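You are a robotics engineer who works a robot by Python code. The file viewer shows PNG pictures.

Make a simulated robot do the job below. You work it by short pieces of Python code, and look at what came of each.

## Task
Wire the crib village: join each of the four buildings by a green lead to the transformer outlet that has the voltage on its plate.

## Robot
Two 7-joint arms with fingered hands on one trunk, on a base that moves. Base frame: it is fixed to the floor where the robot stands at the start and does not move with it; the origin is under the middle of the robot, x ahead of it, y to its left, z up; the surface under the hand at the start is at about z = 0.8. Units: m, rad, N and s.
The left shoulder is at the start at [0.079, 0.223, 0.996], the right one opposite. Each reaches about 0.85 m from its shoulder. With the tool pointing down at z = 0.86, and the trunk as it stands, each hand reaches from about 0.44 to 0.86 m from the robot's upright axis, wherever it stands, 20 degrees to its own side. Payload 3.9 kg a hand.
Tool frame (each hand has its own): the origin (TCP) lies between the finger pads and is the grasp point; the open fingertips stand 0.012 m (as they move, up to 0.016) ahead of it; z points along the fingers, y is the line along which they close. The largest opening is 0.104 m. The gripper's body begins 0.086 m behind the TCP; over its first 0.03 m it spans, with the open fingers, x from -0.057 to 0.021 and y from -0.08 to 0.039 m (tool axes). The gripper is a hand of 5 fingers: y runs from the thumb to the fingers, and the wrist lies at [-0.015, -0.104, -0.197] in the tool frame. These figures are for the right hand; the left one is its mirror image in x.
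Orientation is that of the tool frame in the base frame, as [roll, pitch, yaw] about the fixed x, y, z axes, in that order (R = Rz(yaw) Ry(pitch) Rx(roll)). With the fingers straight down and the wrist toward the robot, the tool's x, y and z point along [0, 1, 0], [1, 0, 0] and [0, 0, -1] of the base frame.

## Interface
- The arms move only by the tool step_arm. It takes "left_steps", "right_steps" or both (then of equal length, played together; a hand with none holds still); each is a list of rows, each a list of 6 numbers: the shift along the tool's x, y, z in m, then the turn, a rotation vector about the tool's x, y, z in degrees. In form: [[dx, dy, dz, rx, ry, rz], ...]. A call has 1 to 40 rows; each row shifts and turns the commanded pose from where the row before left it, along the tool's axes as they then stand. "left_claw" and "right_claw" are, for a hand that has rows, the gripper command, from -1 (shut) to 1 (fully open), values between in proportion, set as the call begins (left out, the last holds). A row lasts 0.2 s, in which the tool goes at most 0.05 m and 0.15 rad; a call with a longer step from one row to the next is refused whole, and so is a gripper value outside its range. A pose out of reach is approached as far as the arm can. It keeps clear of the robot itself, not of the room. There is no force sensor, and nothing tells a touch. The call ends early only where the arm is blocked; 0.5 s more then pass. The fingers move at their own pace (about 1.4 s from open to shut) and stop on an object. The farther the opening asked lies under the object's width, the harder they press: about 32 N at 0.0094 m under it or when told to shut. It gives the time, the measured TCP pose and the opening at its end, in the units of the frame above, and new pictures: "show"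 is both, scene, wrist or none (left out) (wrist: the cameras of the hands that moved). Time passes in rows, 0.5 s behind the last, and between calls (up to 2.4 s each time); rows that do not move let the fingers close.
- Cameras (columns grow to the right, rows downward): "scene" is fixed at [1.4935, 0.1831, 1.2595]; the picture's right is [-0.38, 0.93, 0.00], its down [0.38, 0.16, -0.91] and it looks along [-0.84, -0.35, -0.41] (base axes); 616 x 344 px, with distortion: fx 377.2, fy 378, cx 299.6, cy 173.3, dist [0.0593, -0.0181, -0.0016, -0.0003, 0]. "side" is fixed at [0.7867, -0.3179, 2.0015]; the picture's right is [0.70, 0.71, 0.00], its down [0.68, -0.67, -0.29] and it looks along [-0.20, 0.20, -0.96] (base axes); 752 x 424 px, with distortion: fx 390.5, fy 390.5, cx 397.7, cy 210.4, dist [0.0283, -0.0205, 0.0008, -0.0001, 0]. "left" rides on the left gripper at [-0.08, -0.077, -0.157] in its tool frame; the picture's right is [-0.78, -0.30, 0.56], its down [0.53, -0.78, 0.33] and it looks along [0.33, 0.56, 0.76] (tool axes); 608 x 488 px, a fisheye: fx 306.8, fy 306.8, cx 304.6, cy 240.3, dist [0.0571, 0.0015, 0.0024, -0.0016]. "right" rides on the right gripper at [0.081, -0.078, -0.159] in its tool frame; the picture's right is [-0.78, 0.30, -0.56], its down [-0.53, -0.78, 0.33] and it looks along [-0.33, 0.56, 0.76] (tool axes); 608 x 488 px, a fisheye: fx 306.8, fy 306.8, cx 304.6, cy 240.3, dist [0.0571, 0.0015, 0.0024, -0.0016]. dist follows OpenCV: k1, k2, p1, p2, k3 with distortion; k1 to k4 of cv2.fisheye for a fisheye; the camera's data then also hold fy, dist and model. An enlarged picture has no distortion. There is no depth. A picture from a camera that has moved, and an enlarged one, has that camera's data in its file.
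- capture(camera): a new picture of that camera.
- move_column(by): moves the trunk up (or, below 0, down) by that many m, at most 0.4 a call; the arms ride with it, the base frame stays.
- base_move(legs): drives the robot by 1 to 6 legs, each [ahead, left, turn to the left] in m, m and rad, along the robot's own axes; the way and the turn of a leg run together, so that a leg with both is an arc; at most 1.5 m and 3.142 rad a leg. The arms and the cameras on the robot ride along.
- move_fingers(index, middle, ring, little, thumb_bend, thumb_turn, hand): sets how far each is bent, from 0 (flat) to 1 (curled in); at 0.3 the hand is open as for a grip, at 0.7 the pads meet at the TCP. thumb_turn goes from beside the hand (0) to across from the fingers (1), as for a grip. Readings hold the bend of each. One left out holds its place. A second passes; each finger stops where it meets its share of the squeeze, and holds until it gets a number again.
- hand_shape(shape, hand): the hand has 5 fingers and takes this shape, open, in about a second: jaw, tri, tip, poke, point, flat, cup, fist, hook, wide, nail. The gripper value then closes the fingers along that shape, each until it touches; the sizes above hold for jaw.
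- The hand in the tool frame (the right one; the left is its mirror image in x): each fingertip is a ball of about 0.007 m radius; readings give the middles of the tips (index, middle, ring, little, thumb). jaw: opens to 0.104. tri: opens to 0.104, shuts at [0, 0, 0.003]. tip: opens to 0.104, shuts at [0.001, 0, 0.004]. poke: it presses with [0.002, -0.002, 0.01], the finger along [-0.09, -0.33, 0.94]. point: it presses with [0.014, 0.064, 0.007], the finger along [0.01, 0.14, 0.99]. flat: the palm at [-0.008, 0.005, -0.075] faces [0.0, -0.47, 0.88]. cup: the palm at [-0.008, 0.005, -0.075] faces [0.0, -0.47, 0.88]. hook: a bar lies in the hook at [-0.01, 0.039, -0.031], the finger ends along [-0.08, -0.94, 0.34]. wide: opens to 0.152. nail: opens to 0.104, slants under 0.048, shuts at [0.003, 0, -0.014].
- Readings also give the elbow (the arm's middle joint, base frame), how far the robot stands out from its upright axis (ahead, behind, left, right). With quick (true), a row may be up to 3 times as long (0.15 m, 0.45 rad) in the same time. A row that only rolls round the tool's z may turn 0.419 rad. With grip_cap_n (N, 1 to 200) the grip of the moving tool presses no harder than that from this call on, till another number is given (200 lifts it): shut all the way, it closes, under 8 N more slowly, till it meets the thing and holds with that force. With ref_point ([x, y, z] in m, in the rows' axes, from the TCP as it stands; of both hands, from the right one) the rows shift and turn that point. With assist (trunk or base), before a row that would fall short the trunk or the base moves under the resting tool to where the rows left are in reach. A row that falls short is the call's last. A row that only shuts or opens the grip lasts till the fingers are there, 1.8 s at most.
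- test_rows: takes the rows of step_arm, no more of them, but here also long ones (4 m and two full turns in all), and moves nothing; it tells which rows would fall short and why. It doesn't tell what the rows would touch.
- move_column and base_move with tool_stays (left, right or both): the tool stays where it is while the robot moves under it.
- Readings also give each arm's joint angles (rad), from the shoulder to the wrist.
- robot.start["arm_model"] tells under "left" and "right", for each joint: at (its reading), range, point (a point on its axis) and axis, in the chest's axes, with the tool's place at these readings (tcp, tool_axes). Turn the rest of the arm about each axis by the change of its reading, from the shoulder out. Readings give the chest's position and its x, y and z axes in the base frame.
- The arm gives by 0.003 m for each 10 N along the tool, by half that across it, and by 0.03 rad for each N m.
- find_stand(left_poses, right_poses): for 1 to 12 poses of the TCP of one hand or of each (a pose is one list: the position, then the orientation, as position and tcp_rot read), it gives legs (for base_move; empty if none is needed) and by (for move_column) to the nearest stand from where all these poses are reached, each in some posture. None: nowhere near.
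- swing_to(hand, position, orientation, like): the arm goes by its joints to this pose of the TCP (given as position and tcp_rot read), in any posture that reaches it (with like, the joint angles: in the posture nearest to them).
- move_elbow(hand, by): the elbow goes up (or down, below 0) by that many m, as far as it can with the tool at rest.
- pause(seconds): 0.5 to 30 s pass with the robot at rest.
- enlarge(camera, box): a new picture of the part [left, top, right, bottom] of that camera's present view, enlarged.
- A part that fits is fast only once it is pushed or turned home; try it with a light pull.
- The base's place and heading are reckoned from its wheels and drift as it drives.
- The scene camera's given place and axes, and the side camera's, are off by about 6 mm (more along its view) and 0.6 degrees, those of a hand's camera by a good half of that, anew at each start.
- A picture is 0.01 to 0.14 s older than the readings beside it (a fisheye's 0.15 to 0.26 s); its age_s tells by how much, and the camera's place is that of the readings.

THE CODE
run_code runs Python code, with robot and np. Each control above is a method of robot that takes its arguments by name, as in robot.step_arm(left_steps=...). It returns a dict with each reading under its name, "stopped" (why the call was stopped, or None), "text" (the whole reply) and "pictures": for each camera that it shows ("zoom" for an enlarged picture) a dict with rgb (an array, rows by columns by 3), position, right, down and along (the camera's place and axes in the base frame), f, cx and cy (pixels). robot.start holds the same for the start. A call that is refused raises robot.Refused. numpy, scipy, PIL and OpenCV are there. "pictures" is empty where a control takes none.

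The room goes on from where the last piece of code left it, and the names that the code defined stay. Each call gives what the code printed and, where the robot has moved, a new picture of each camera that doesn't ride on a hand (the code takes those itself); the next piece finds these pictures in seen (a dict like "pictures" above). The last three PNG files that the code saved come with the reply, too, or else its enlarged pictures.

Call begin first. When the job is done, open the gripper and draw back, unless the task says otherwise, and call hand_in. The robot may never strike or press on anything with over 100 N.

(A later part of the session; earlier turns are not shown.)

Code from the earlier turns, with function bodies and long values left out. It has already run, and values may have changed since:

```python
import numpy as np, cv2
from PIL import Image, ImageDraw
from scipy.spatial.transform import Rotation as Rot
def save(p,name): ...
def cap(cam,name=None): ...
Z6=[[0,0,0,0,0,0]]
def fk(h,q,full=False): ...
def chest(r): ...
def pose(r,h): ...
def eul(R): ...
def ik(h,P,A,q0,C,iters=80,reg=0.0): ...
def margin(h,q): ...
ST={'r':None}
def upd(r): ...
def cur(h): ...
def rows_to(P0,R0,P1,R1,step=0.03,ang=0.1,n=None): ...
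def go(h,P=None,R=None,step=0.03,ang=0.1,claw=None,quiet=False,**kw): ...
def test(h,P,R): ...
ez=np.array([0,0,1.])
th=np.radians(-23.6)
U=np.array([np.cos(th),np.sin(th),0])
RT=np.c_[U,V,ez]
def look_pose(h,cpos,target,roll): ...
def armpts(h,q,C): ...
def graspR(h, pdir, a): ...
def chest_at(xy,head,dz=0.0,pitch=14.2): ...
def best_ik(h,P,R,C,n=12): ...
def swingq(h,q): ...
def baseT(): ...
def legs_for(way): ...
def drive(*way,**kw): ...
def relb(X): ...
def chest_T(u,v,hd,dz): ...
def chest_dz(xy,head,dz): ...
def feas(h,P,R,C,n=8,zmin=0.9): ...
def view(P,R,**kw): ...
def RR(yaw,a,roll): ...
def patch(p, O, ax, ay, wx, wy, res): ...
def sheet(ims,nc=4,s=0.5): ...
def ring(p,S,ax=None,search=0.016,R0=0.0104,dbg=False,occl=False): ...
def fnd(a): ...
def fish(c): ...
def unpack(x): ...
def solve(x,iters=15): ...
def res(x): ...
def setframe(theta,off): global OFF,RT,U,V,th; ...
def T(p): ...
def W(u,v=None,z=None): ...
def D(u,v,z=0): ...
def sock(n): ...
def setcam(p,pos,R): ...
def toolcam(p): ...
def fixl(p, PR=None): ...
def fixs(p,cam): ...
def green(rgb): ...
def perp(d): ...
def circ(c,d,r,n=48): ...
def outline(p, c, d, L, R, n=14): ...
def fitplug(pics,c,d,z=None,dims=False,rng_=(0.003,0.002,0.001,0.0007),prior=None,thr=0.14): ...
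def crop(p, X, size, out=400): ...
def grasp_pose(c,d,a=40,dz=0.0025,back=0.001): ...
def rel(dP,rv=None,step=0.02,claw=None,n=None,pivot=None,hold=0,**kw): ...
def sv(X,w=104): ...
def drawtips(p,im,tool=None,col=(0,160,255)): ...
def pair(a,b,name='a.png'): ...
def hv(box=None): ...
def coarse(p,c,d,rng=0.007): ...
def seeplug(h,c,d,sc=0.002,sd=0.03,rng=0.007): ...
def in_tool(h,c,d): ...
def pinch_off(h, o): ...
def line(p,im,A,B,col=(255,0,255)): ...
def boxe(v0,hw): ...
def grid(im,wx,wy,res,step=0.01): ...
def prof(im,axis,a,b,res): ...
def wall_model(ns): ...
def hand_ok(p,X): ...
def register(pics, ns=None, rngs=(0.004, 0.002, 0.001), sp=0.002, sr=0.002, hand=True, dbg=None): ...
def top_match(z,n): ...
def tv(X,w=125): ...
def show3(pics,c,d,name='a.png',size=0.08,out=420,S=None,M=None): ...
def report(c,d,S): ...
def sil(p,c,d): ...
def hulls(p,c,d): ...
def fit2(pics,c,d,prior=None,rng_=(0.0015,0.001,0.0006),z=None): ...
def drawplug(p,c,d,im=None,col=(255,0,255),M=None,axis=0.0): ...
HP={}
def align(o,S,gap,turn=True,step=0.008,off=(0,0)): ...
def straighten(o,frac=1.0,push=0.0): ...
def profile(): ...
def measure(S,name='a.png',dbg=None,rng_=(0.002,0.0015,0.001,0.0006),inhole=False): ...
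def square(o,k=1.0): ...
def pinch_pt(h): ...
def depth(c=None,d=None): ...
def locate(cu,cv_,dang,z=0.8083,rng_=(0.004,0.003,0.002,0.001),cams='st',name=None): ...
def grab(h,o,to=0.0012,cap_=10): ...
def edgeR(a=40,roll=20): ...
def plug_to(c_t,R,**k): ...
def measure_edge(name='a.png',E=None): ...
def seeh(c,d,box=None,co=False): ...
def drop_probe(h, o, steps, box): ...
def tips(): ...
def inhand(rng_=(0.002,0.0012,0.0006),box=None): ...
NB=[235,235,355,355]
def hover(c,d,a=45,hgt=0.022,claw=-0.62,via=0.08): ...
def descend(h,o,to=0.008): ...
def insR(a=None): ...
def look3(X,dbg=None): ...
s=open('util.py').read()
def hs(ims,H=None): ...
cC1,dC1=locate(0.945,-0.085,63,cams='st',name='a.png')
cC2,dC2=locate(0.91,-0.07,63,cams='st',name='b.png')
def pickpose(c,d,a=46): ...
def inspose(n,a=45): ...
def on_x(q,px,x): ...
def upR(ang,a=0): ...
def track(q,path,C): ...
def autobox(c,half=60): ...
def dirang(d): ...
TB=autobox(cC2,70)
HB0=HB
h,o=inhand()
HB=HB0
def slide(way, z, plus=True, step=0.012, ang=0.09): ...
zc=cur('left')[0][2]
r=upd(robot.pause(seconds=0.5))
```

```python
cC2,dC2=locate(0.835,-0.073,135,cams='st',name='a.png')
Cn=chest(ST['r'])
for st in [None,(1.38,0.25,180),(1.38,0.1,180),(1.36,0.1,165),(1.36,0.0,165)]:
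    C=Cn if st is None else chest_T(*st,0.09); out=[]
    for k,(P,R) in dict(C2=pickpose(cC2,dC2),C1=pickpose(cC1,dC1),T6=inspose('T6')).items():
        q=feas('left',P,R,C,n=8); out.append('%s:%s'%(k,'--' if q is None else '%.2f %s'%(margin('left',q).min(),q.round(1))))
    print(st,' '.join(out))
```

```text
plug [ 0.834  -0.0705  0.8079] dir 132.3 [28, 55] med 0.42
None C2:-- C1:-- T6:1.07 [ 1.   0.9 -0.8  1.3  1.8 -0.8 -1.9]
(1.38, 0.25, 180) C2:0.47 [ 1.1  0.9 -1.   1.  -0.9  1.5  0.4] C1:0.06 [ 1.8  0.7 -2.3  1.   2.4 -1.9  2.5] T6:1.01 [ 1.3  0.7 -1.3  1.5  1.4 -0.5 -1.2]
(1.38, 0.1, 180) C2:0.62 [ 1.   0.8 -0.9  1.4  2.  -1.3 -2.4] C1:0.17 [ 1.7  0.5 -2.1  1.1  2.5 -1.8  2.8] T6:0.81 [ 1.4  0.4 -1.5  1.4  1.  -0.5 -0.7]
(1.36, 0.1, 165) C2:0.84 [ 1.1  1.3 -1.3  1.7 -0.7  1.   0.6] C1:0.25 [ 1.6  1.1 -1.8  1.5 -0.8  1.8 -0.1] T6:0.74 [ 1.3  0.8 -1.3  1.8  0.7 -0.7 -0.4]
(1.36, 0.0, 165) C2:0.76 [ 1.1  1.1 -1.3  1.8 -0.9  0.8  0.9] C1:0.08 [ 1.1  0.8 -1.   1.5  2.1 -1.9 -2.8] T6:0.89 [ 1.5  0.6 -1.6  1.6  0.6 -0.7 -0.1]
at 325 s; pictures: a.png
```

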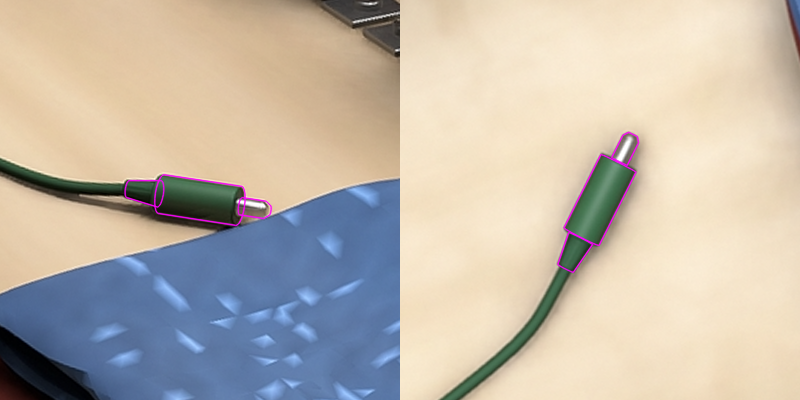

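```python
i=s.rfind('def register'); j=s.rfind('\n\n',0,i); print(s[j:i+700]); print(baseT(), th, OFF)
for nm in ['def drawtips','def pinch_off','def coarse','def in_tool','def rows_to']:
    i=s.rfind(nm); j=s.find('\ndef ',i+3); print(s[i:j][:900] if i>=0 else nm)
```

```text
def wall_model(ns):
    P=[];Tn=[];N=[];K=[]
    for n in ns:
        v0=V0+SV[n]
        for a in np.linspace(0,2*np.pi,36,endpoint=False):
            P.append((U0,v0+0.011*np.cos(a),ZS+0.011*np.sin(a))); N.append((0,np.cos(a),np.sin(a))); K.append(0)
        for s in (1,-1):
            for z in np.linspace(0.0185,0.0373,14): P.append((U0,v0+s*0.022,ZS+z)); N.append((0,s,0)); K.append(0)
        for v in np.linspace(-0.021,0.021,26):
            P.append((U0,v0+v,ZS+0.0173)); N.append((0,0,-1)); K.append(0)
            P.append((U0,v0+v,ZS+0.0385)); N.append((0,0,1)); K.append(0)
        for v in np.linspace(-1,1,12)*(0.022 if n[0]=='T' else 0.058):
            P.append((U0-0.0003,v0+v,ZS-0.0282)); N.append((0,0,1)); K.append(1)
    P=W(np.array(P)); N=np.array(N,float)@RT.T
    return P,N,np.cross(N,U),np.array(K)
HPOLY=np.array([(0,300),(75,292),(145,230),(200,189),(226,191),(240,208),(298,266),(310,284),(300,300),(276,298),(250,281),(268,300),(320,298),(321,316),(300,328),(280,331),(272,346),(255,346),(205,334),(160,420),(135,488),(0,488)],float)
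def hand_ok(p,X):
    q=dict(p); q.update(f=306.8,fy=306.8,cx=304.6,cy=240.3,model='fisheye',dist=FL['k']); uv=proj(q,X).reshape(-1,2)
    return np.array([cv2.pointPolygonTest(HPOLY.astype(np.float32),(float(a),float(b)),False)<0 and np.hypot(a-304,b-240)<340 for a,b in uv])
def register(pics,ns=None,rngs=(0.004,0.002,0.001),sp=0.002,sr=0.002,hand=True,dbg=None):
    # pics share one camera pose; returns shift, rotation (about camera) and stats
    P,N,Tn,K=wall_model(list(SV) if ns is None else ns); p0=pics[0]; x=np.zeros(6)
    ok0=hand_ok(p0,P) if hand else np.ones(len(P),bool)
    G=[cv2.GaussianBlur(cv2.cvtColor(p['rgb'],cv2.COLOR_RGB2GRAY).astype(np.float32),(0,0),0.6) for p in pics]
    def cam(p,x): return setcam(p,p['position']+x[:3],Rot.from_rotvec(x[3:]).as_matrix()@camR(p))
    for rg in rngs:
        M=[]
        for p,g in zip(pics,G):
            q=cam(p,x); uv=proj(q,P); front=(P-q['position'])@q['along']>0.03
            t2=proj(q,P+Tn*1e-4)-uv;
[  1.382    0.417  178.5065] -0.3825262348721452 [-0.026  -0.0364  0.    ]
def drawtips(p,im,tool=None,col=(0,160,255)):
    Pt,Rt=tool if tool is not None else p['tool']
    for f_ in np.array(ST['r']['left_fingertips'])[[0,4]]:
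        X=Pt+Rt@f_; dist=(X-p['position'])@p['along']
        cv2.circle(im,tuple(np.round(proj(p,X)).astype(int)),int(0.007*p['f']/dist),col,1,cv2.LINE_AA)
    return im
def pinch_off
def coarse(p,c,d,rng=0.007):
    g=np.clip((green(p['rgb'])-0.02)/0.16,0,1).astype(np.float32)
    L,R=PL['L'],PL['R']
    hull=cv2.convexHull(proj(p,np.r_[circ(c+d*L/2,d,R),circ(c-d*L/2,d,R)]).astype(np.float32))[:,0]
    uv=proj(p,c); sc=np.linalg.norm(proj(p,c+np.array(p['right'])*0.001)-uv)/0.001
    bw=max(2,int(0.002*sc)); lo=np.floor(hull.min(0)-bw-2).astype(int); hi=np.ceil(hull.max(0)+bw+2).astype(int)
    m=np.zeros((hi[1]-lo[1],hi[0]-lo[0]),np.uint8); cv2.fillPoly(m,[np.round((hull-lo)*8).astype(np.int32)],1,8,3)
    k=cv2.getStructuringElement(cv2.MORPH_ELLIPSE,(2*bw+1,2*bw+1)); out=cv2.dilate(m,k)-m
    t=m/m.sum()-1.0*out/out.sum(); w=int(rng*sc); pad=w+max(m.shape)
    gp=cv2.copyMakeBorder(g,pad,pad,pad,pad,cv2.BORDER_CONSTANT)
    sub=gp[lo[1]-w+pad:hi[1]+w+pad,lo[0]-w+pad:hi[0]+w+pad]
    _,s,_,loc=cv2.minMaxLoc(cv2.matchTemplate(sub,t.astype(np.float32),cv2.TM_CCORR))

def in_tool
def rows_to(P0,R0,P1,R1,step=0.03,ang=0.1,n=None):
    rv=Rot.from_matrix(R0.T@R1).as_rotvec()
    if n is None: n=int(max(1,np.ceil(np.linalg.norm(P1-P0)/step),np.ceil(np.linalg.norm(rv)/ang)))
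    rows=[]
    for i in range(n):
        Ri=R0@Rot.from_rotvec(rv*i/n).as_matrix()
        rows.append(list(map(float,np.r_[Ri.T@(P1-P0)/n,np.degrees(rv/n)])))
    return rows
at 325 s; pictures: none, as the robot has not moved
```

```python
def reloc(apply=True,name=None,rngs=(0.014,0.008,0.004,0.002,0.001,0.0007),ns=None):
    pf=fixl(cap('left')); dbg=[]
    (pf2,),x,info=register([pf],ns=ns,rngs=rngs,sp=0.02,sr=0.02,dbg=dbg); print(info)
    if name: save(dbg[0],name)
    if apply:
        # true pose = Rz(yaw) about the camera + shift; the frame takes the inverse
        yaw=x[5]-np.radians(0.07); pc=pf['position']; sh=x[:3]-RT@np.array([0.001,0,0]); 
        # tilt errors are not the base's: keep the wall point where it is
        X=sock('T6'); sh=sh+np.cross(np.r_[x[3:5],0],X-pc); sh[2]=0
        Rz=Rot.from_euler('z',-yaw).as_matrix(); setframe(th-yaw,pc+Rz@(OFF-pc-sh)); OFF[2]=0
        print('frame',np.degrees(th).round(2),OFF.round(4),'base',baseT())
    return x
r=upd(robot.hand_shape(shape='nail',hand='left'))
Rv=graspR('left',-U,45); Pv=W(0.85,0.12,0.95)
print(test('left',Pv,Rv)); go('left',Pv,Rv,claw=-0.62)
reloc(apply=False,name='a.png')
```

```text
every row is in reach
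left fingertips at the last pose, as now bent (base frame): [[0.828, -0.187, 0.949], [0.832, -0.255, 0.99], [0.825, -0.256, 1.008], [0.821, -0.255, 1.02], [0.784, -0.295, 0.949]]
left at [ 0.8065 -0.242   0.9501] err [-0.8517  0.3919  0.1   ] ang [0.18 0.52 0.02] w 0.0198 q [1.45, 1.396, -1.292, 1.901, 1.915, -0.707, -1.484]
reg shift [-0.6  0.7  4.3] rot [-0.03 -0.45  0.06] n [602] inl 596 med 0.32
at 333 s; pictures: scene, side, a.png
```

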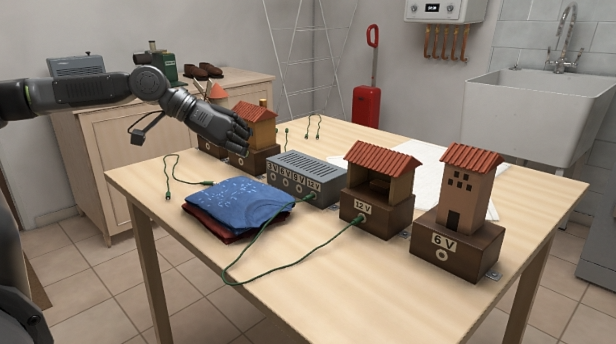

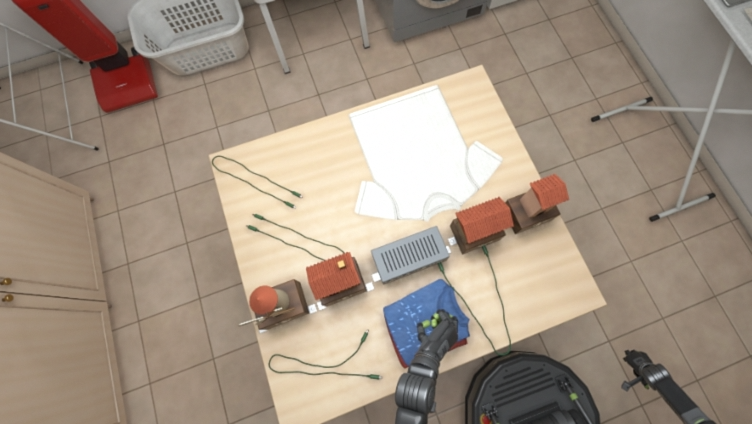

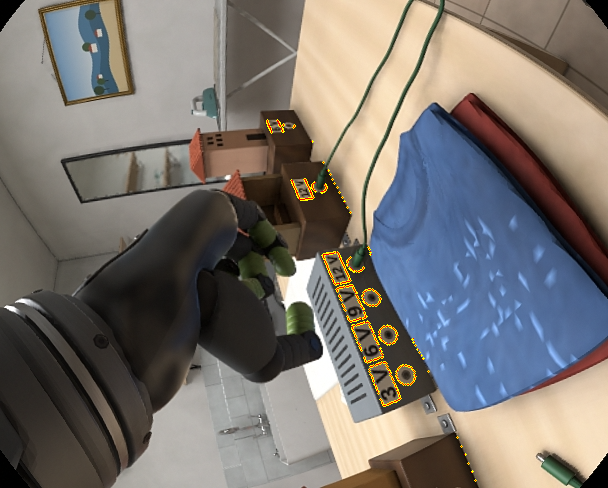

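```python
drive((1.37,0.08),(168,),tool_stays='left')
print(T(cur('left')[0]),ST['r']['left_joint angles'])
reloc(name='a.png'); reloc(apply=False)
```

```text
base [  1.3695   0.0859 167.3911] [0.535, 0.412, 0.507, 0.471]
[0.8479 0.1222 0.9505] [1.585, 0.78, -1.414, 2.155, 0.812, -1.012, -0.086]
reg shift [0.3 0.5 3.1] rot [ 0.01 -0.44  0.3 ] n [603] inl 592 med 0.34
frame -22.15 [-0.0254 -0.0328  0.    ] base [  1.3699   0.0879 167.6237]
reg shift [-0.4 -0.   3.2] rot [ 0.01 -0.46  0.07] n [605] inl 597 med 0.34
at 342 s; pictures: scene, side, a.png
```

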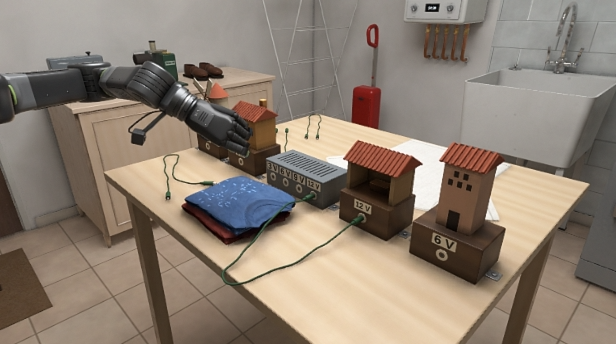

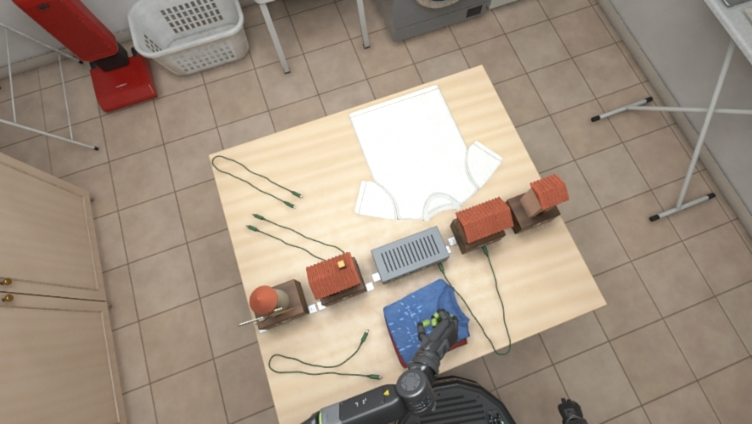

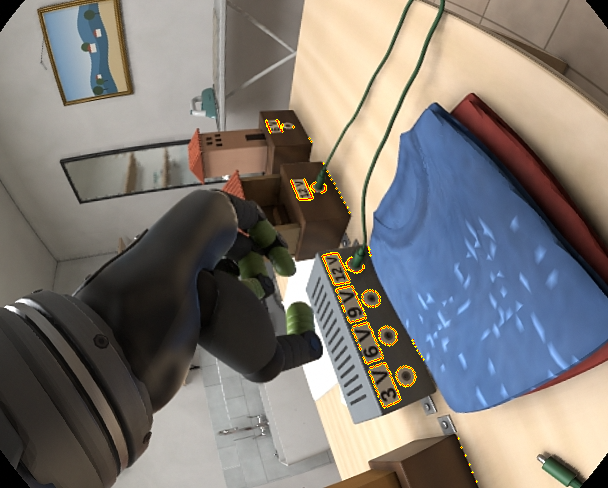

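```python
BACK=0.006
cC2,dC2=locate(0.834,-0.0705,132,cams='st')
P,R=pickpose(cC2,dC2); print(test('left',P+ez*0.1,R))
res_=hover(cC2,dC2,46,via=0.1)
save(hs([np.array(Image.open('a.png')),sv(cC2+ez*0.03,140)],480),'a.png')
```

```text
plug [ 0.8341 -0.0707  0.8079] dir 132.3 [30, 54] med 0.43
every row is in reach
left fingertips at the last pose, as now bent (base frame): [[0.738, -0.413, 0.908], [0.724, -0.434, 0.94], [0.72, -0.431, 0.956], [0.718, -0.428, 0.97], [0.706, -0.425, 0.91]]
left at [ 0.7193 -0.4073  0.8989] err [ 1.0554 -0.598  -0.8468] ang [ 0.07 -0.17  0.22] w 0.0198 q [1.375, 1.237, -1.309, 1.662, 2.384, -1.1, -2.306]
left at [ 0.717  -0.4068  0.8231] err [-1.2446 -0.098   1.3532] ang [ 0.14 -0.19 -0.11] w 0.0198 q [1.246, 1.189, -1.365, 1.585, 2.409, -1.018, -2.487]
apparent shift [-1.1  0.7 -1.2] [25] pinch off [-6.5 -0.4 24.5]
at 346 s; pictures: scene, side, a.png
```

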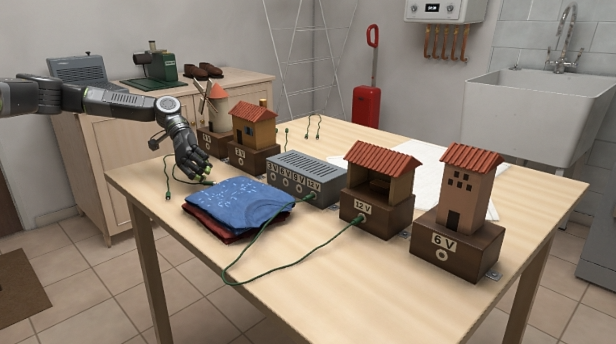

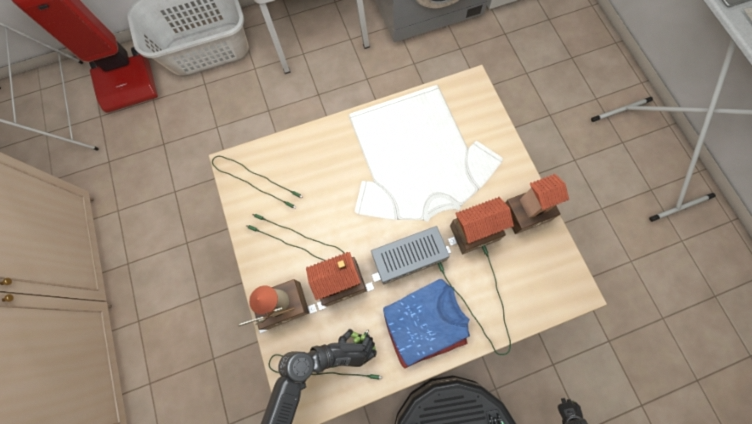

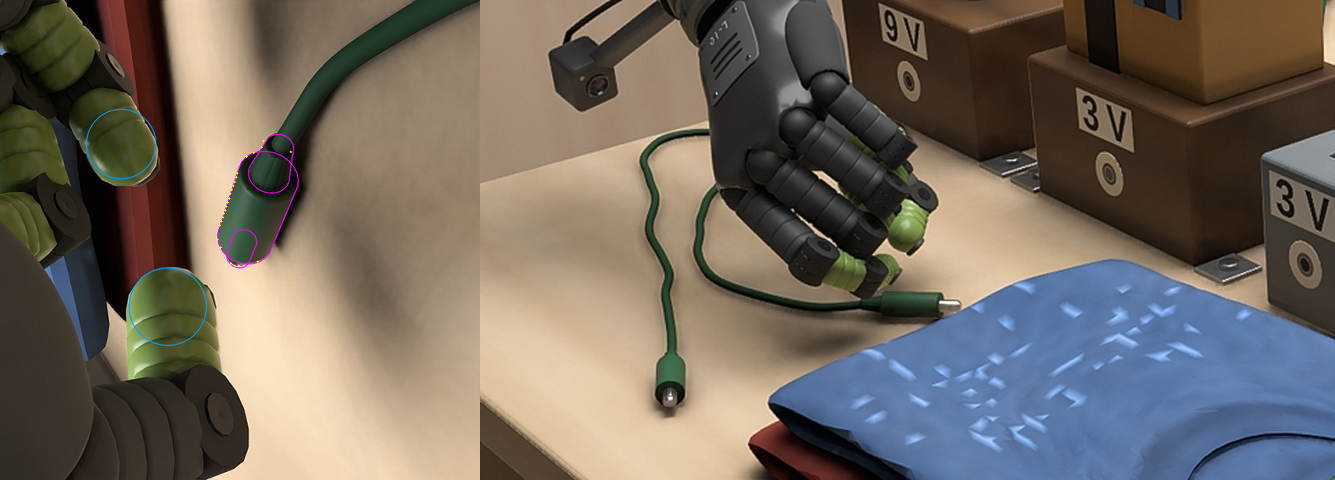

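```python
h,o=descend(*res_)
h,q_,o2=drop_probe(h,o,[0.0025,0.002,0.0015,0.0015],NB)
def delta():
    ft=np.array(ST['r']['left_fingertips'])[[0,4]].mean(0); d=HP['d']; n=np.array([d[2],0,-d[0]]); n/=np.linalg.norm(n); e=ft-HP['c']; return 'delta %.1f back %.1f side %.1f'%(e@n*1000,-e@d*1000,e[1]*1000)
print(delta())
save(hs([drawplug(q_,o2['c'],o2['d'],M=o2['M'][0]),sv(cC2+ez*0.01,104)],480),'a.png')
```

```text
pinch off [-5.9  0.7  8.9] [20]
  cmd 2.5 got 1.7 side [ 0.  -0.1  0. ] [19] z 0.8051
  cmd 4.5 got 4.6 side [-0.1  0.3 -0.1] [20] z 0.8023
  cmd 6.0 got 5.1 side [-0.1  0.3 -0.1] [19] z 0.8007
  cmd 7.5 got 6.6 side [ 0.  -0.1  0. ] [19] z 0.7997
delta 2.5 back 5.8 side 0.5
at 350 s; pictures: scene, side, a.png
```

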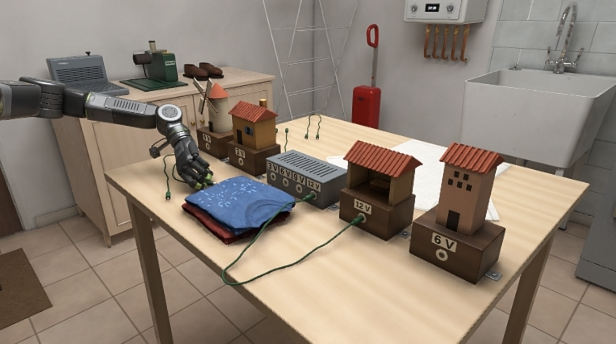

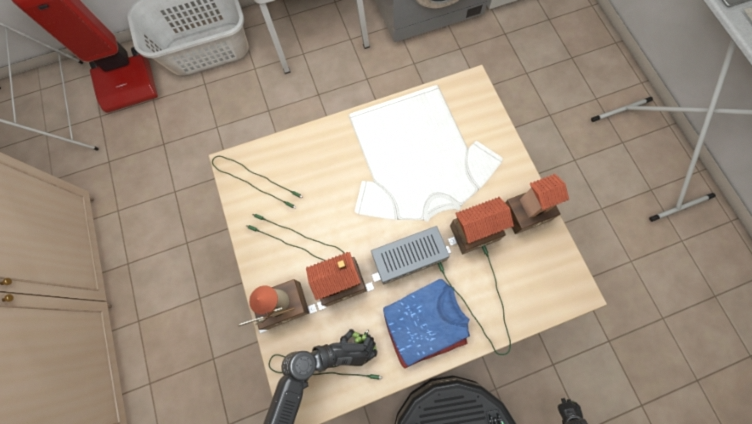

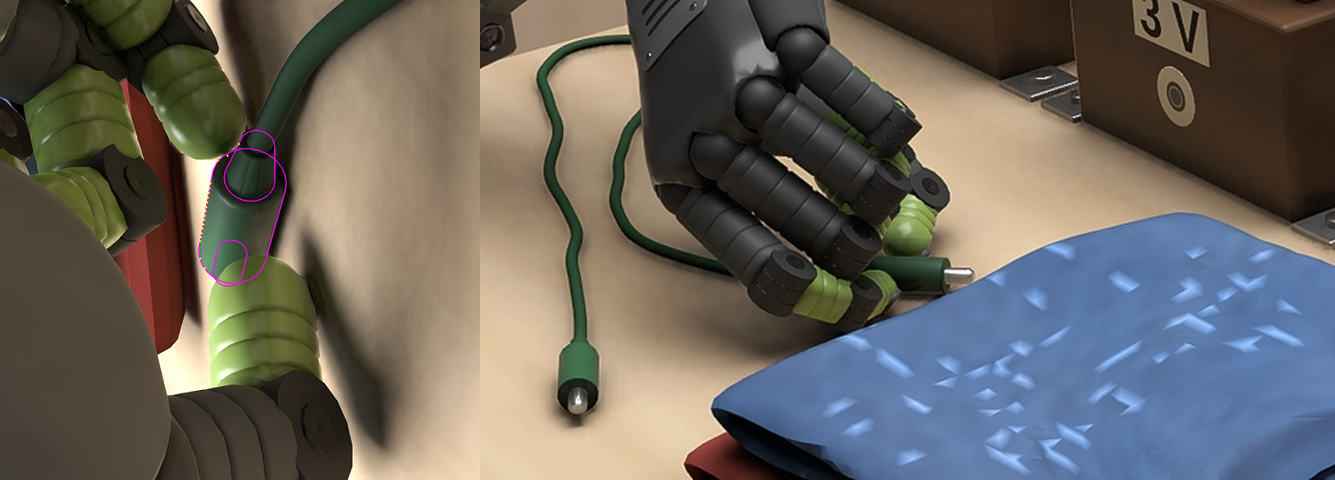

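```python
def hp_o(h): return dict(c=h['tool'][0]+h['tool'][1]@HP['c'],d=h['tool'][1]@HP['d'])
def close_lift(full=True):
    r=upd(robot.step_arm(left_steps=Z6,left_claw=-1,grip_cap_n=5)); r=upd(robot.pause(seconds=0.8)); print('closed',r['left_grip_width'],np.array(r['left_fingertips'])[[0,4]].tolist())
    r=rel([0,0,0.012],step=0.004,hold=1); h,o=inhand(); print(delta())
    if full:
        r=upd(robot.step_arm(left_steps=Z6*2,left_claw=-1,grip_cap_n=200)); h,o=inhand(); print(delta(),np.array(r['left_fingertips'])[[0,4]].tolist())
    return h,o
h,q_,o2=drop_probe(h,hp_o(h),[0.0012],NB); print(delta())
h,o=close_lift()
save(hs([drawplug(h,o['c'],o['d'],M=o['M'][0]),drawplug(sv(o['c'],104),o['c'],o['d'])],480),'a.png')
```

```text
cmd 1.2 got 0.7 side [-0.   0.1 -0. ] [18] z 0.7993
delta 1.7 back 5.5 side 0.4
closed 0.0087 [[-0.0032, 0.0108, -0.0138], [-0.0032, -0.0128, -0.0161]]
in hand [ 0.2 -1.8 -7.5] [0.69  0.029 0.724] a 46 delta 2.5 sep 23.6 [20] w 0.0074
delta 2.5 back 6.6 side -0.0
in hand [ 1.5 -1.5 -5.4] [ 0.696 -0.     0.718] a 46 delta 2.5 sep 23.2 [20] w 0.0065
delta 2.5 back 9.4 side -0.1 [[-0.003, 0.01, -0.0135], [-0.0036, -0.0132, -0.0144]]
at 354 s; pictures: scene, side, a.png
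```

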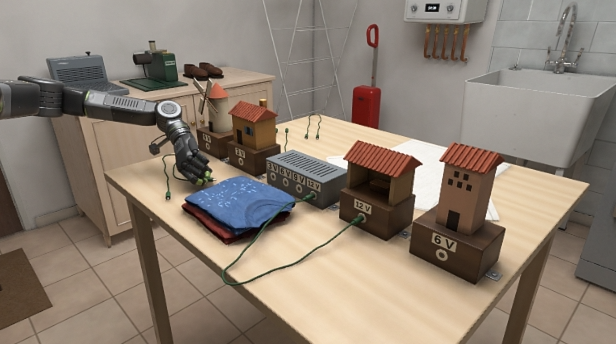

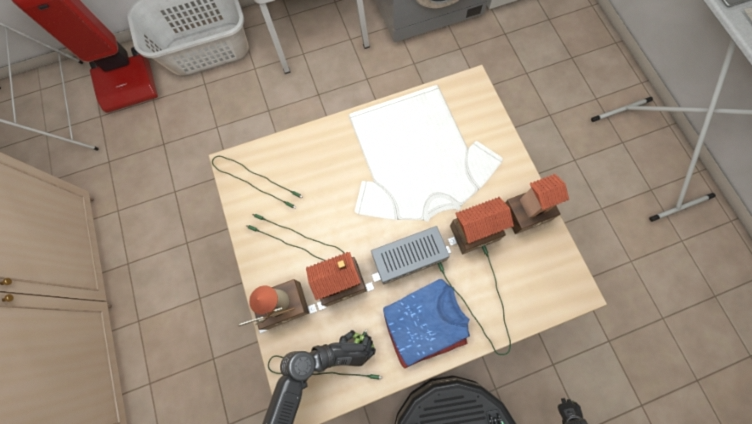

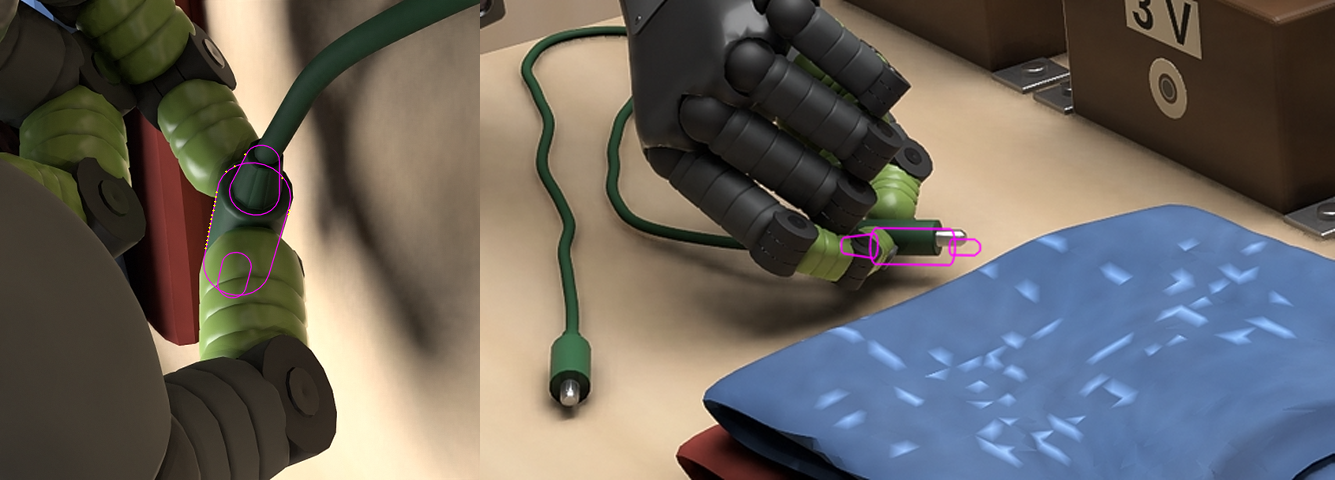

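```python
def setback(b):
    ft=np.array(ST['r']['left_fingertips'])[[0,4]].mean(0); d=HP['d']; HP['c']=HP['c']+d*(b-(HP['c']-ft)@d)
setback(0.005)
P0,R0=cur('left'); go('left',P0+ez*0.07,R0,step=0.02)
S=sock('T6')
plug_to(W(0.79,0.0,0.895),upR(165,46),step=0.02,ang=0.07)
plug_to(W(0.76,0.11,0.885),insR(46),step=0.02,ang=0.07)
h,o=inhand(); setback(0.005); print(delta())
o=measure(S,rng_=(0.003,0.002,0.001,0.0006)); print(delta())
```

```text
left at [ 0.7165 -0.4063  0.8794] err [-1.2 -0.7 -0.5] ang [ 0.07 -0.02  0.13] w 0.0064 q [1.374, 1.227, -1.349, 1.646, 2.398, -1.079, -2.351]
left at [ 0.7014 -0.325   0.8887] err [ 0.0365  0.6422 -0.2638] ang [-0.14  0.05 -0.32] w 0.0064 q [1.566, 1.126, -1.585, 1.895, 1.639, -0.496, -1.236]
left at [ 0.7148 -0.2141  0.8784] err [ 1.0409 -0.186  -0.5638] ang [-0.16  0.2   0.  ] w 0.0062 q [1.497, 0.752, -1.515, 1.815, 0.796, -0.702, -0.276]
in hand [ 0.1 -1.7 -6.1] [0.707 0.024 0.707] a 45 delta 2.6 sep 23.1 [24] w 0.0062
delta 2.6 back 5.0 side 0.0
reg shift [ 1.4 -1.2  0.4] rot [-0.02 -0.08 -0.  ] n [535, 147] inl 677 med 0.25
 n [25, 9, 21] med 0.50 cam [-0.1  0.2  0.9] in tool [-0.3 -2.8 -7.4] [ 0.722 -0.014  0.692] w 0.0062 tcp [755.1 110.7 881. ]
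tip rel socket (u,v,z) mm [23.63 -2.43 56.01]  yaw 0.8 pitch 2.4
delta 2.1 back 6.8 side 1.1
at 360 s; pictures: scene, side, a.png
```

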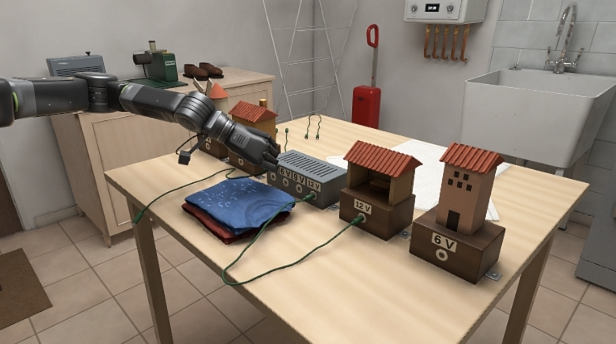

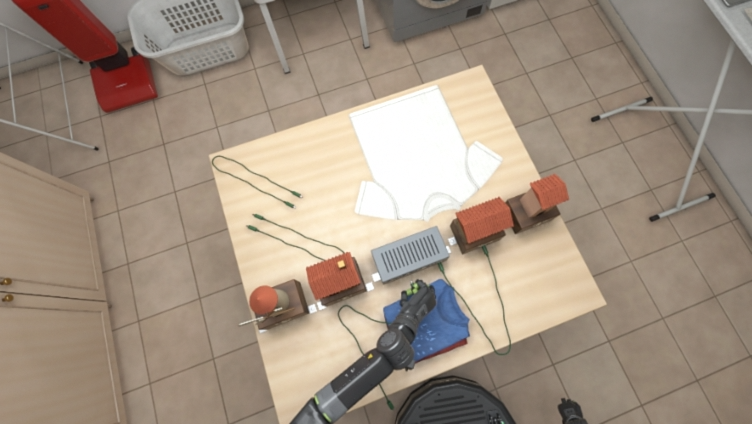

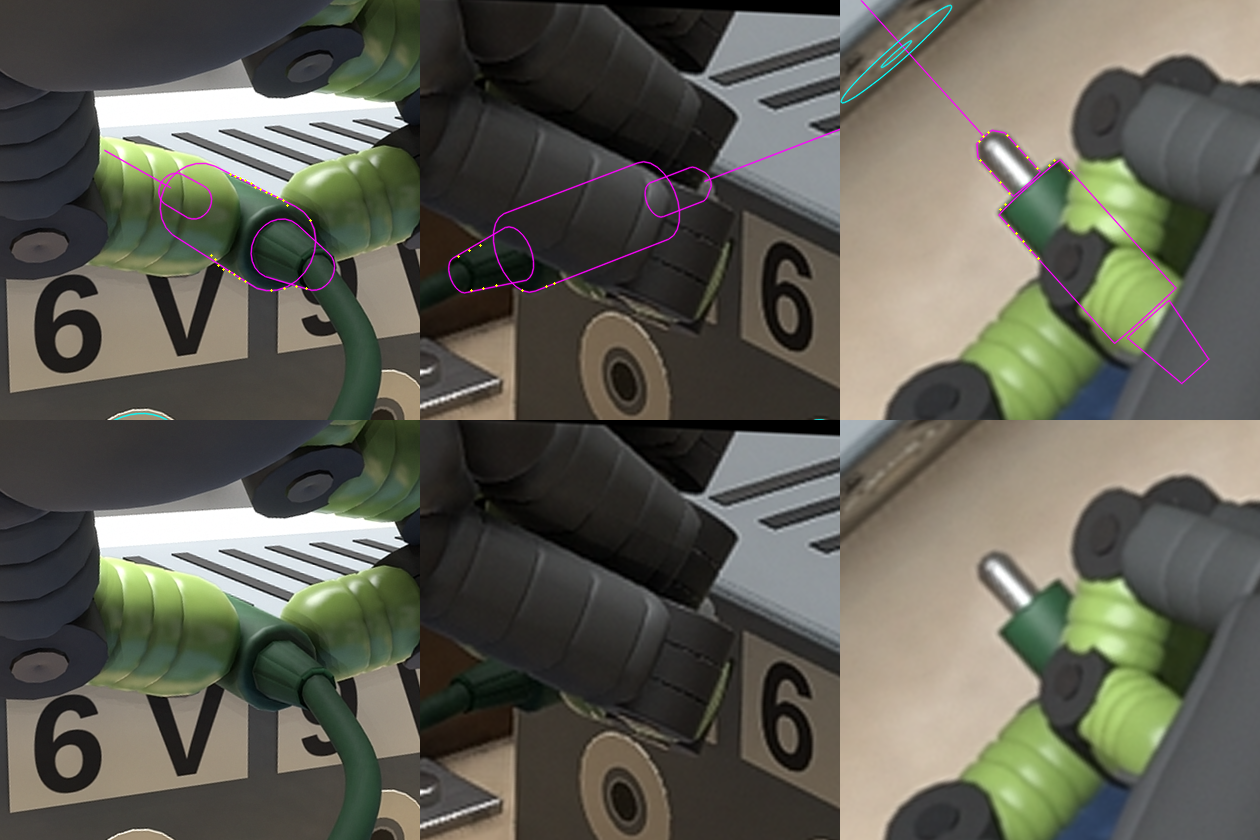

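```python
save(hs([sv(W(0.92,-0.05,0.80),200),tv(W(0.9,-0.03,0.81),240)],420),'a.png'); save(cap('left'),'b.png')
```

```text
at 360 s; pictures: a.png, b.png
```

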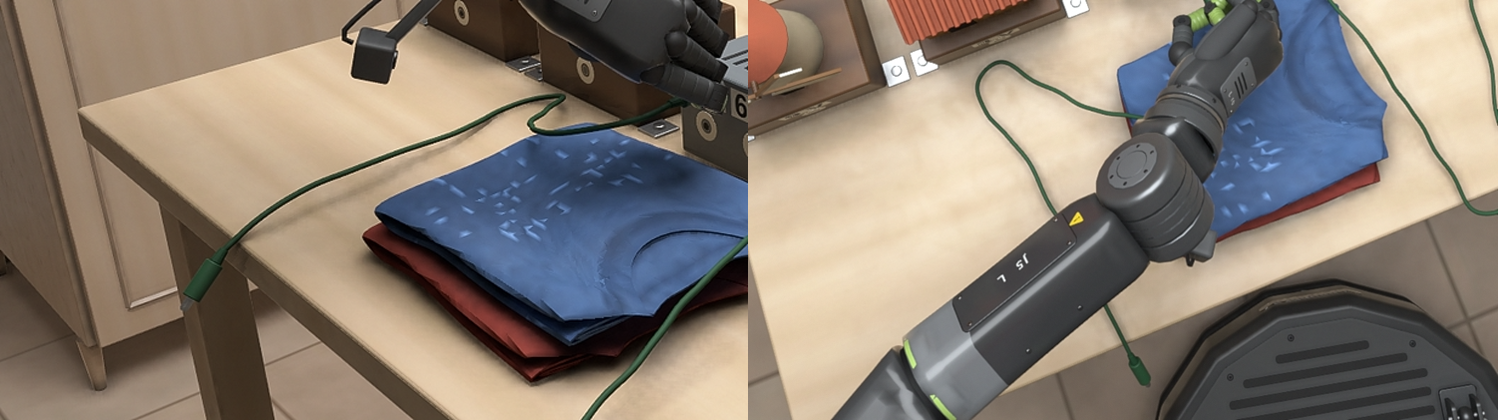

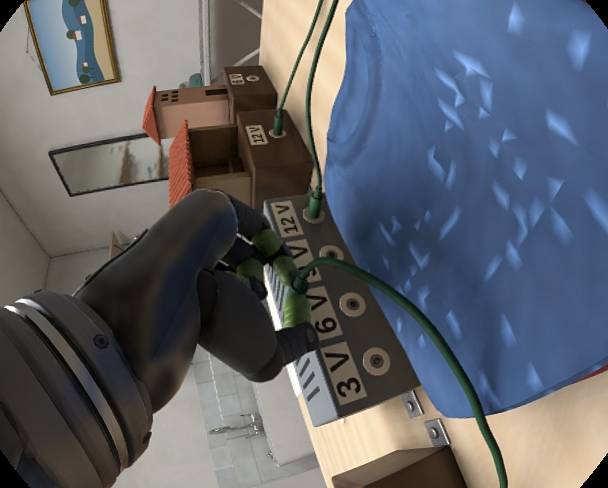

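```python
align(o,S,0.008,off=(0,0.035),step=0.01)
rel(-ez*0.030,step=0.008,hold=1)
o=measure(S,rng_=(0.003,0.002,0.001,0.0006)); print(delta())
```

```text
reg shift [ 1.9 -1.6  0.6] rot [-0.04  0.01 -0.03] n [277, 0] inl 275 med 0.27
 n [14, 1, 14] med 0.38 cam [-0.8 -1.9 -0.3] in tool [-1.9 -2.5 -8. ] [0.513 0.083 0.855] w 0.0061 tcp [739.1 111.1 831.9]
tip rel socket (u,v,z) mm [ 9.84  0.59 -0.21]  yaw -5.5 pitch -15.5
delta 2.1 back 5.6 side 1.2
at 363 s; pictures: scene, side, a.png
```

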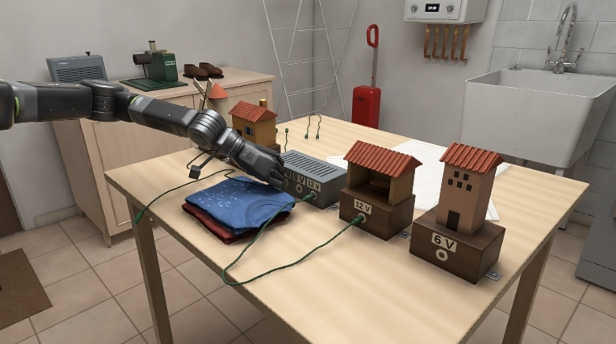

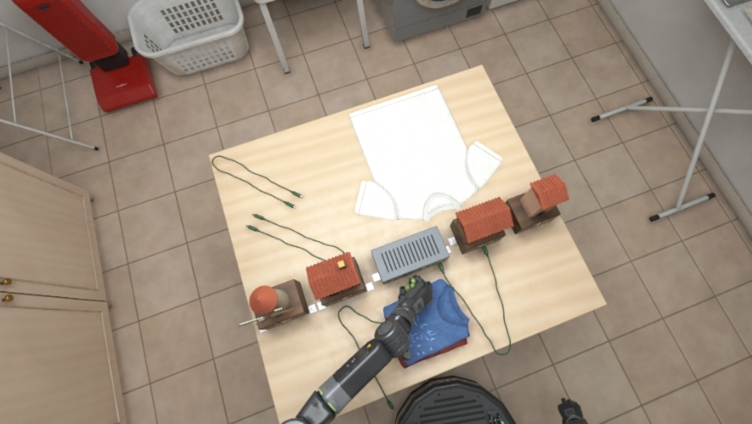

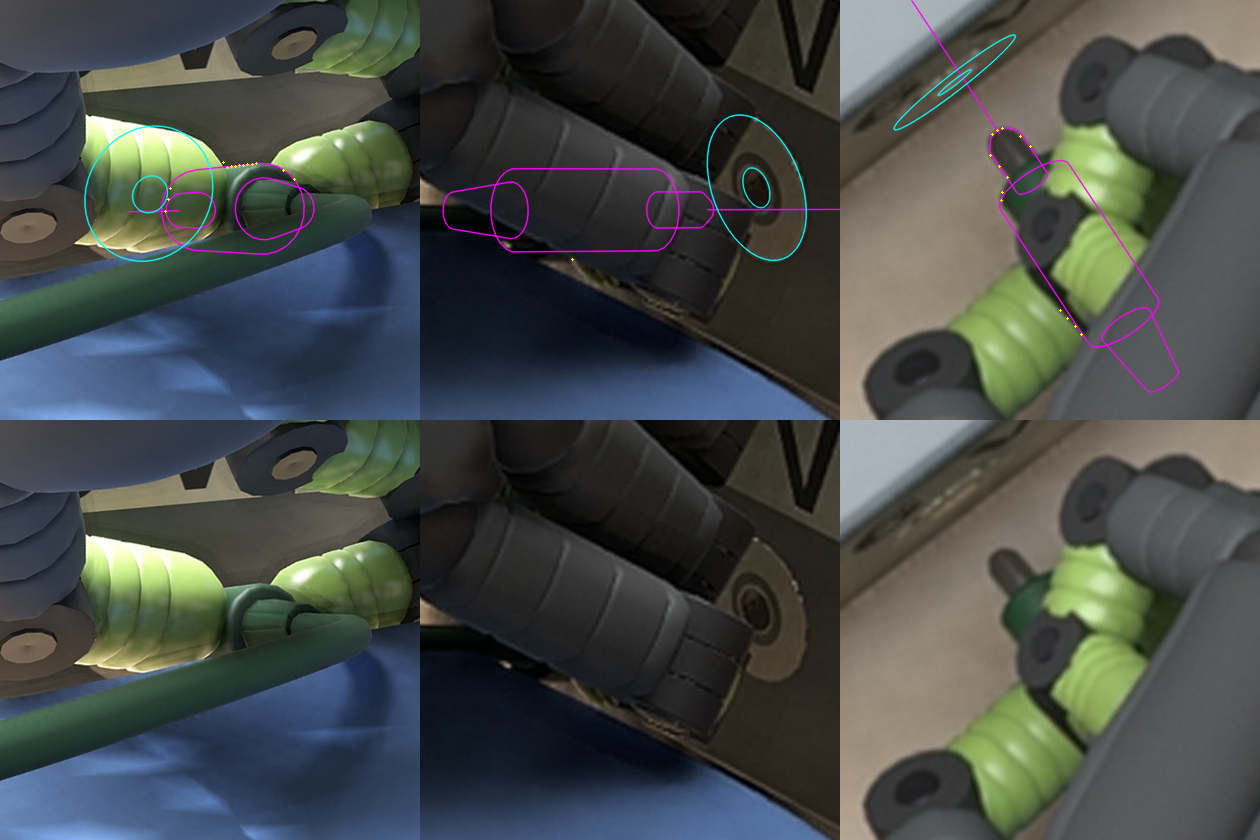

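```python
c_old,d_old=np.array([-0.0003,-0.0028,-0.0074]),np.array([0.722,-0.014,0.692])
ftm=np.array(ST['r']['left_fingertips'])[[0,4]]; print(ftm)
piv=c_old-d_old*0.0068
pics=look3(S+U*0.02); Pt,Rt=pics[0]['tool']
rows=[]
for da in (12,17,22):
    Ry=Rot.from_rotvec([0,-np.radians(da),0]).as_matrix(); c_t=piv+Ry@(c_old-piv); d_t=Ry@d_old
    c_,d_=Pt+Rt@c_t,Rt@d_t; print(da,np.degrees(np.arctan2(d_t[2],d_t[0])).round(1)); report(c_,d_,S)
    rows.append(np.hstack([drawplug(crop(p,Pt+Rt@piv,0.06,380),c_,d_) for p in pics]))
save(np.vstack(rows),'a.png')
```

```text
[[-0.004   0.0095 -0.0138]
 [-0.0021 -0.012  -0.0142]]
reg shift [ 1.9 -1.6  0.6] rot [-0.04  0.01 -0.03] n [275, 0] inl 274 med 0.28
12 55.8
tip rel socket (u,v,z) mm [8.86 0.05 0.49]  yaw 0.3 pitch -12.2
17 60.8
tip rel socket (u,v,z) mm [ 9.5   0.04 -1.94]  yaw 0.3 pitch -17.2
22 65.8
tip rel socket (u,v,z) mm [10.35  0.02 -4.3 ]  yaw 0.4 pitch -22.2
at 363 s; pictures: a.png
```

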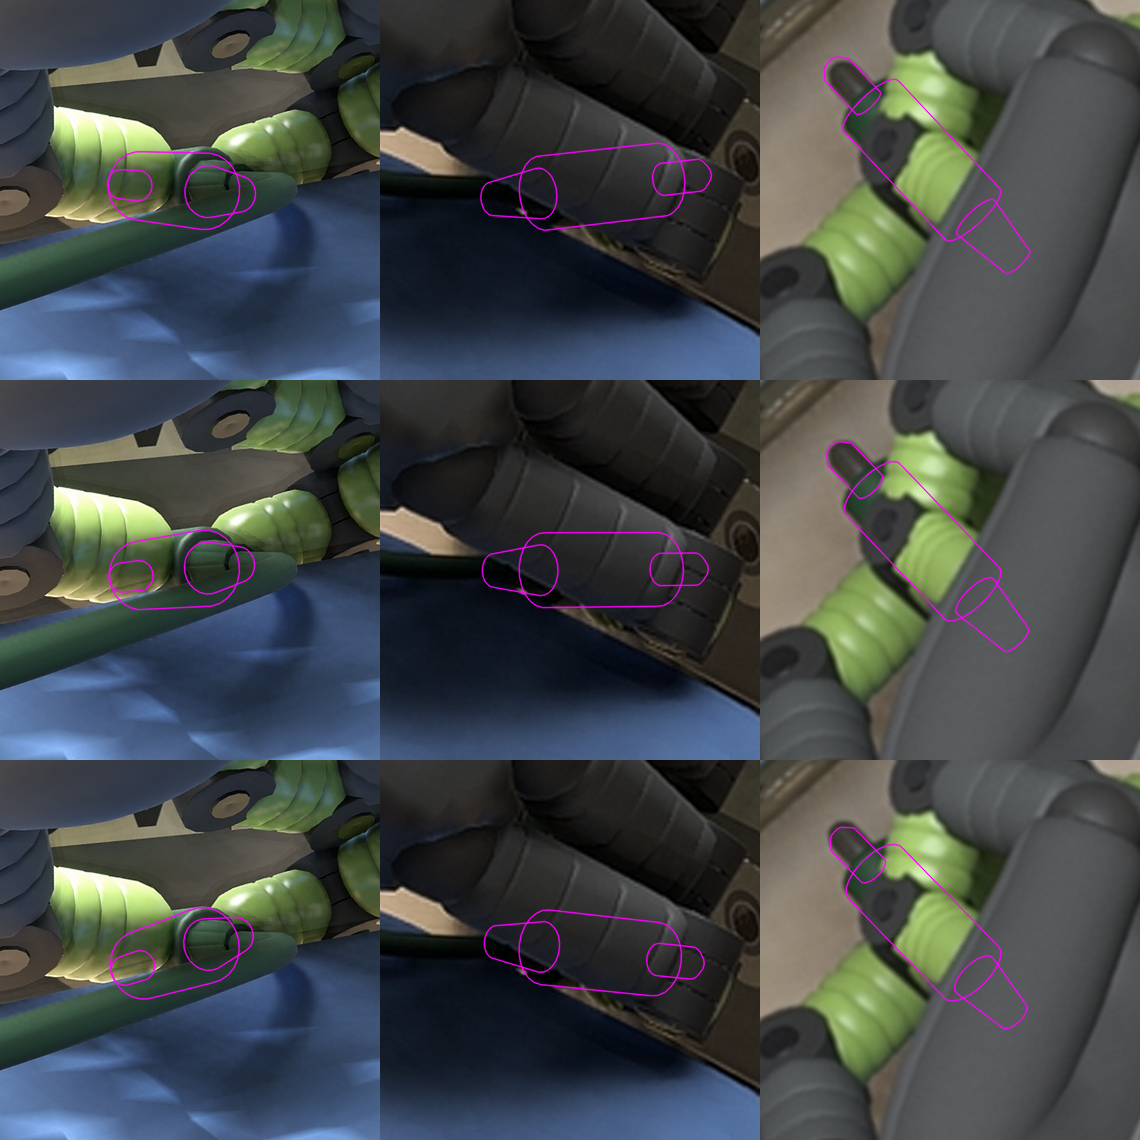

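```python
Ry=Rot.from_rotvec([0,-np.radians(19),0]).as_matrix(); HP['c']=piv+Ry@(c_old-piv); HP['d']=Ry@d_old
rel(-U*0.0055+ez*0.003,step=0.003,hold=1)
pics=look3(S+U*0.02); Pt,Rt=pics[0]['tool']; c_,d_=Pt+Rt@HP['c'],Rt@HP['d']; report(c_,d_,S)
qa=crop(pics[0],c_-d_*0.015,0.03,600); qb=crop(pics[2],c_+d_*0.018,0.03,600)
def gam(im,g=0.6): return (255*(im/255.)**g).astype(np.uint8)
qa['rgb']=gam(qa['rgb']); qb['rgb']=gam(qb['rgb'])
save(np.vstack([np.hstack([qa['rgb'],qb['rgb']]),np.hstack([drawplug(qa,c_,d_),drawplug(qb,c_,d_)])]),'a.png')
```

```text
reg shift [ 2.2 -1.5 -0.4] rot [-0.04 -0.03  0.  ] n [297, 3] inl 294 med 0.28
tip rel socket (u,v,z) mm [ 5.04  0.16 -2.69]  yaw 0.3 pitch -19.4
at 364 s; pictures: scene, side, a.png
```

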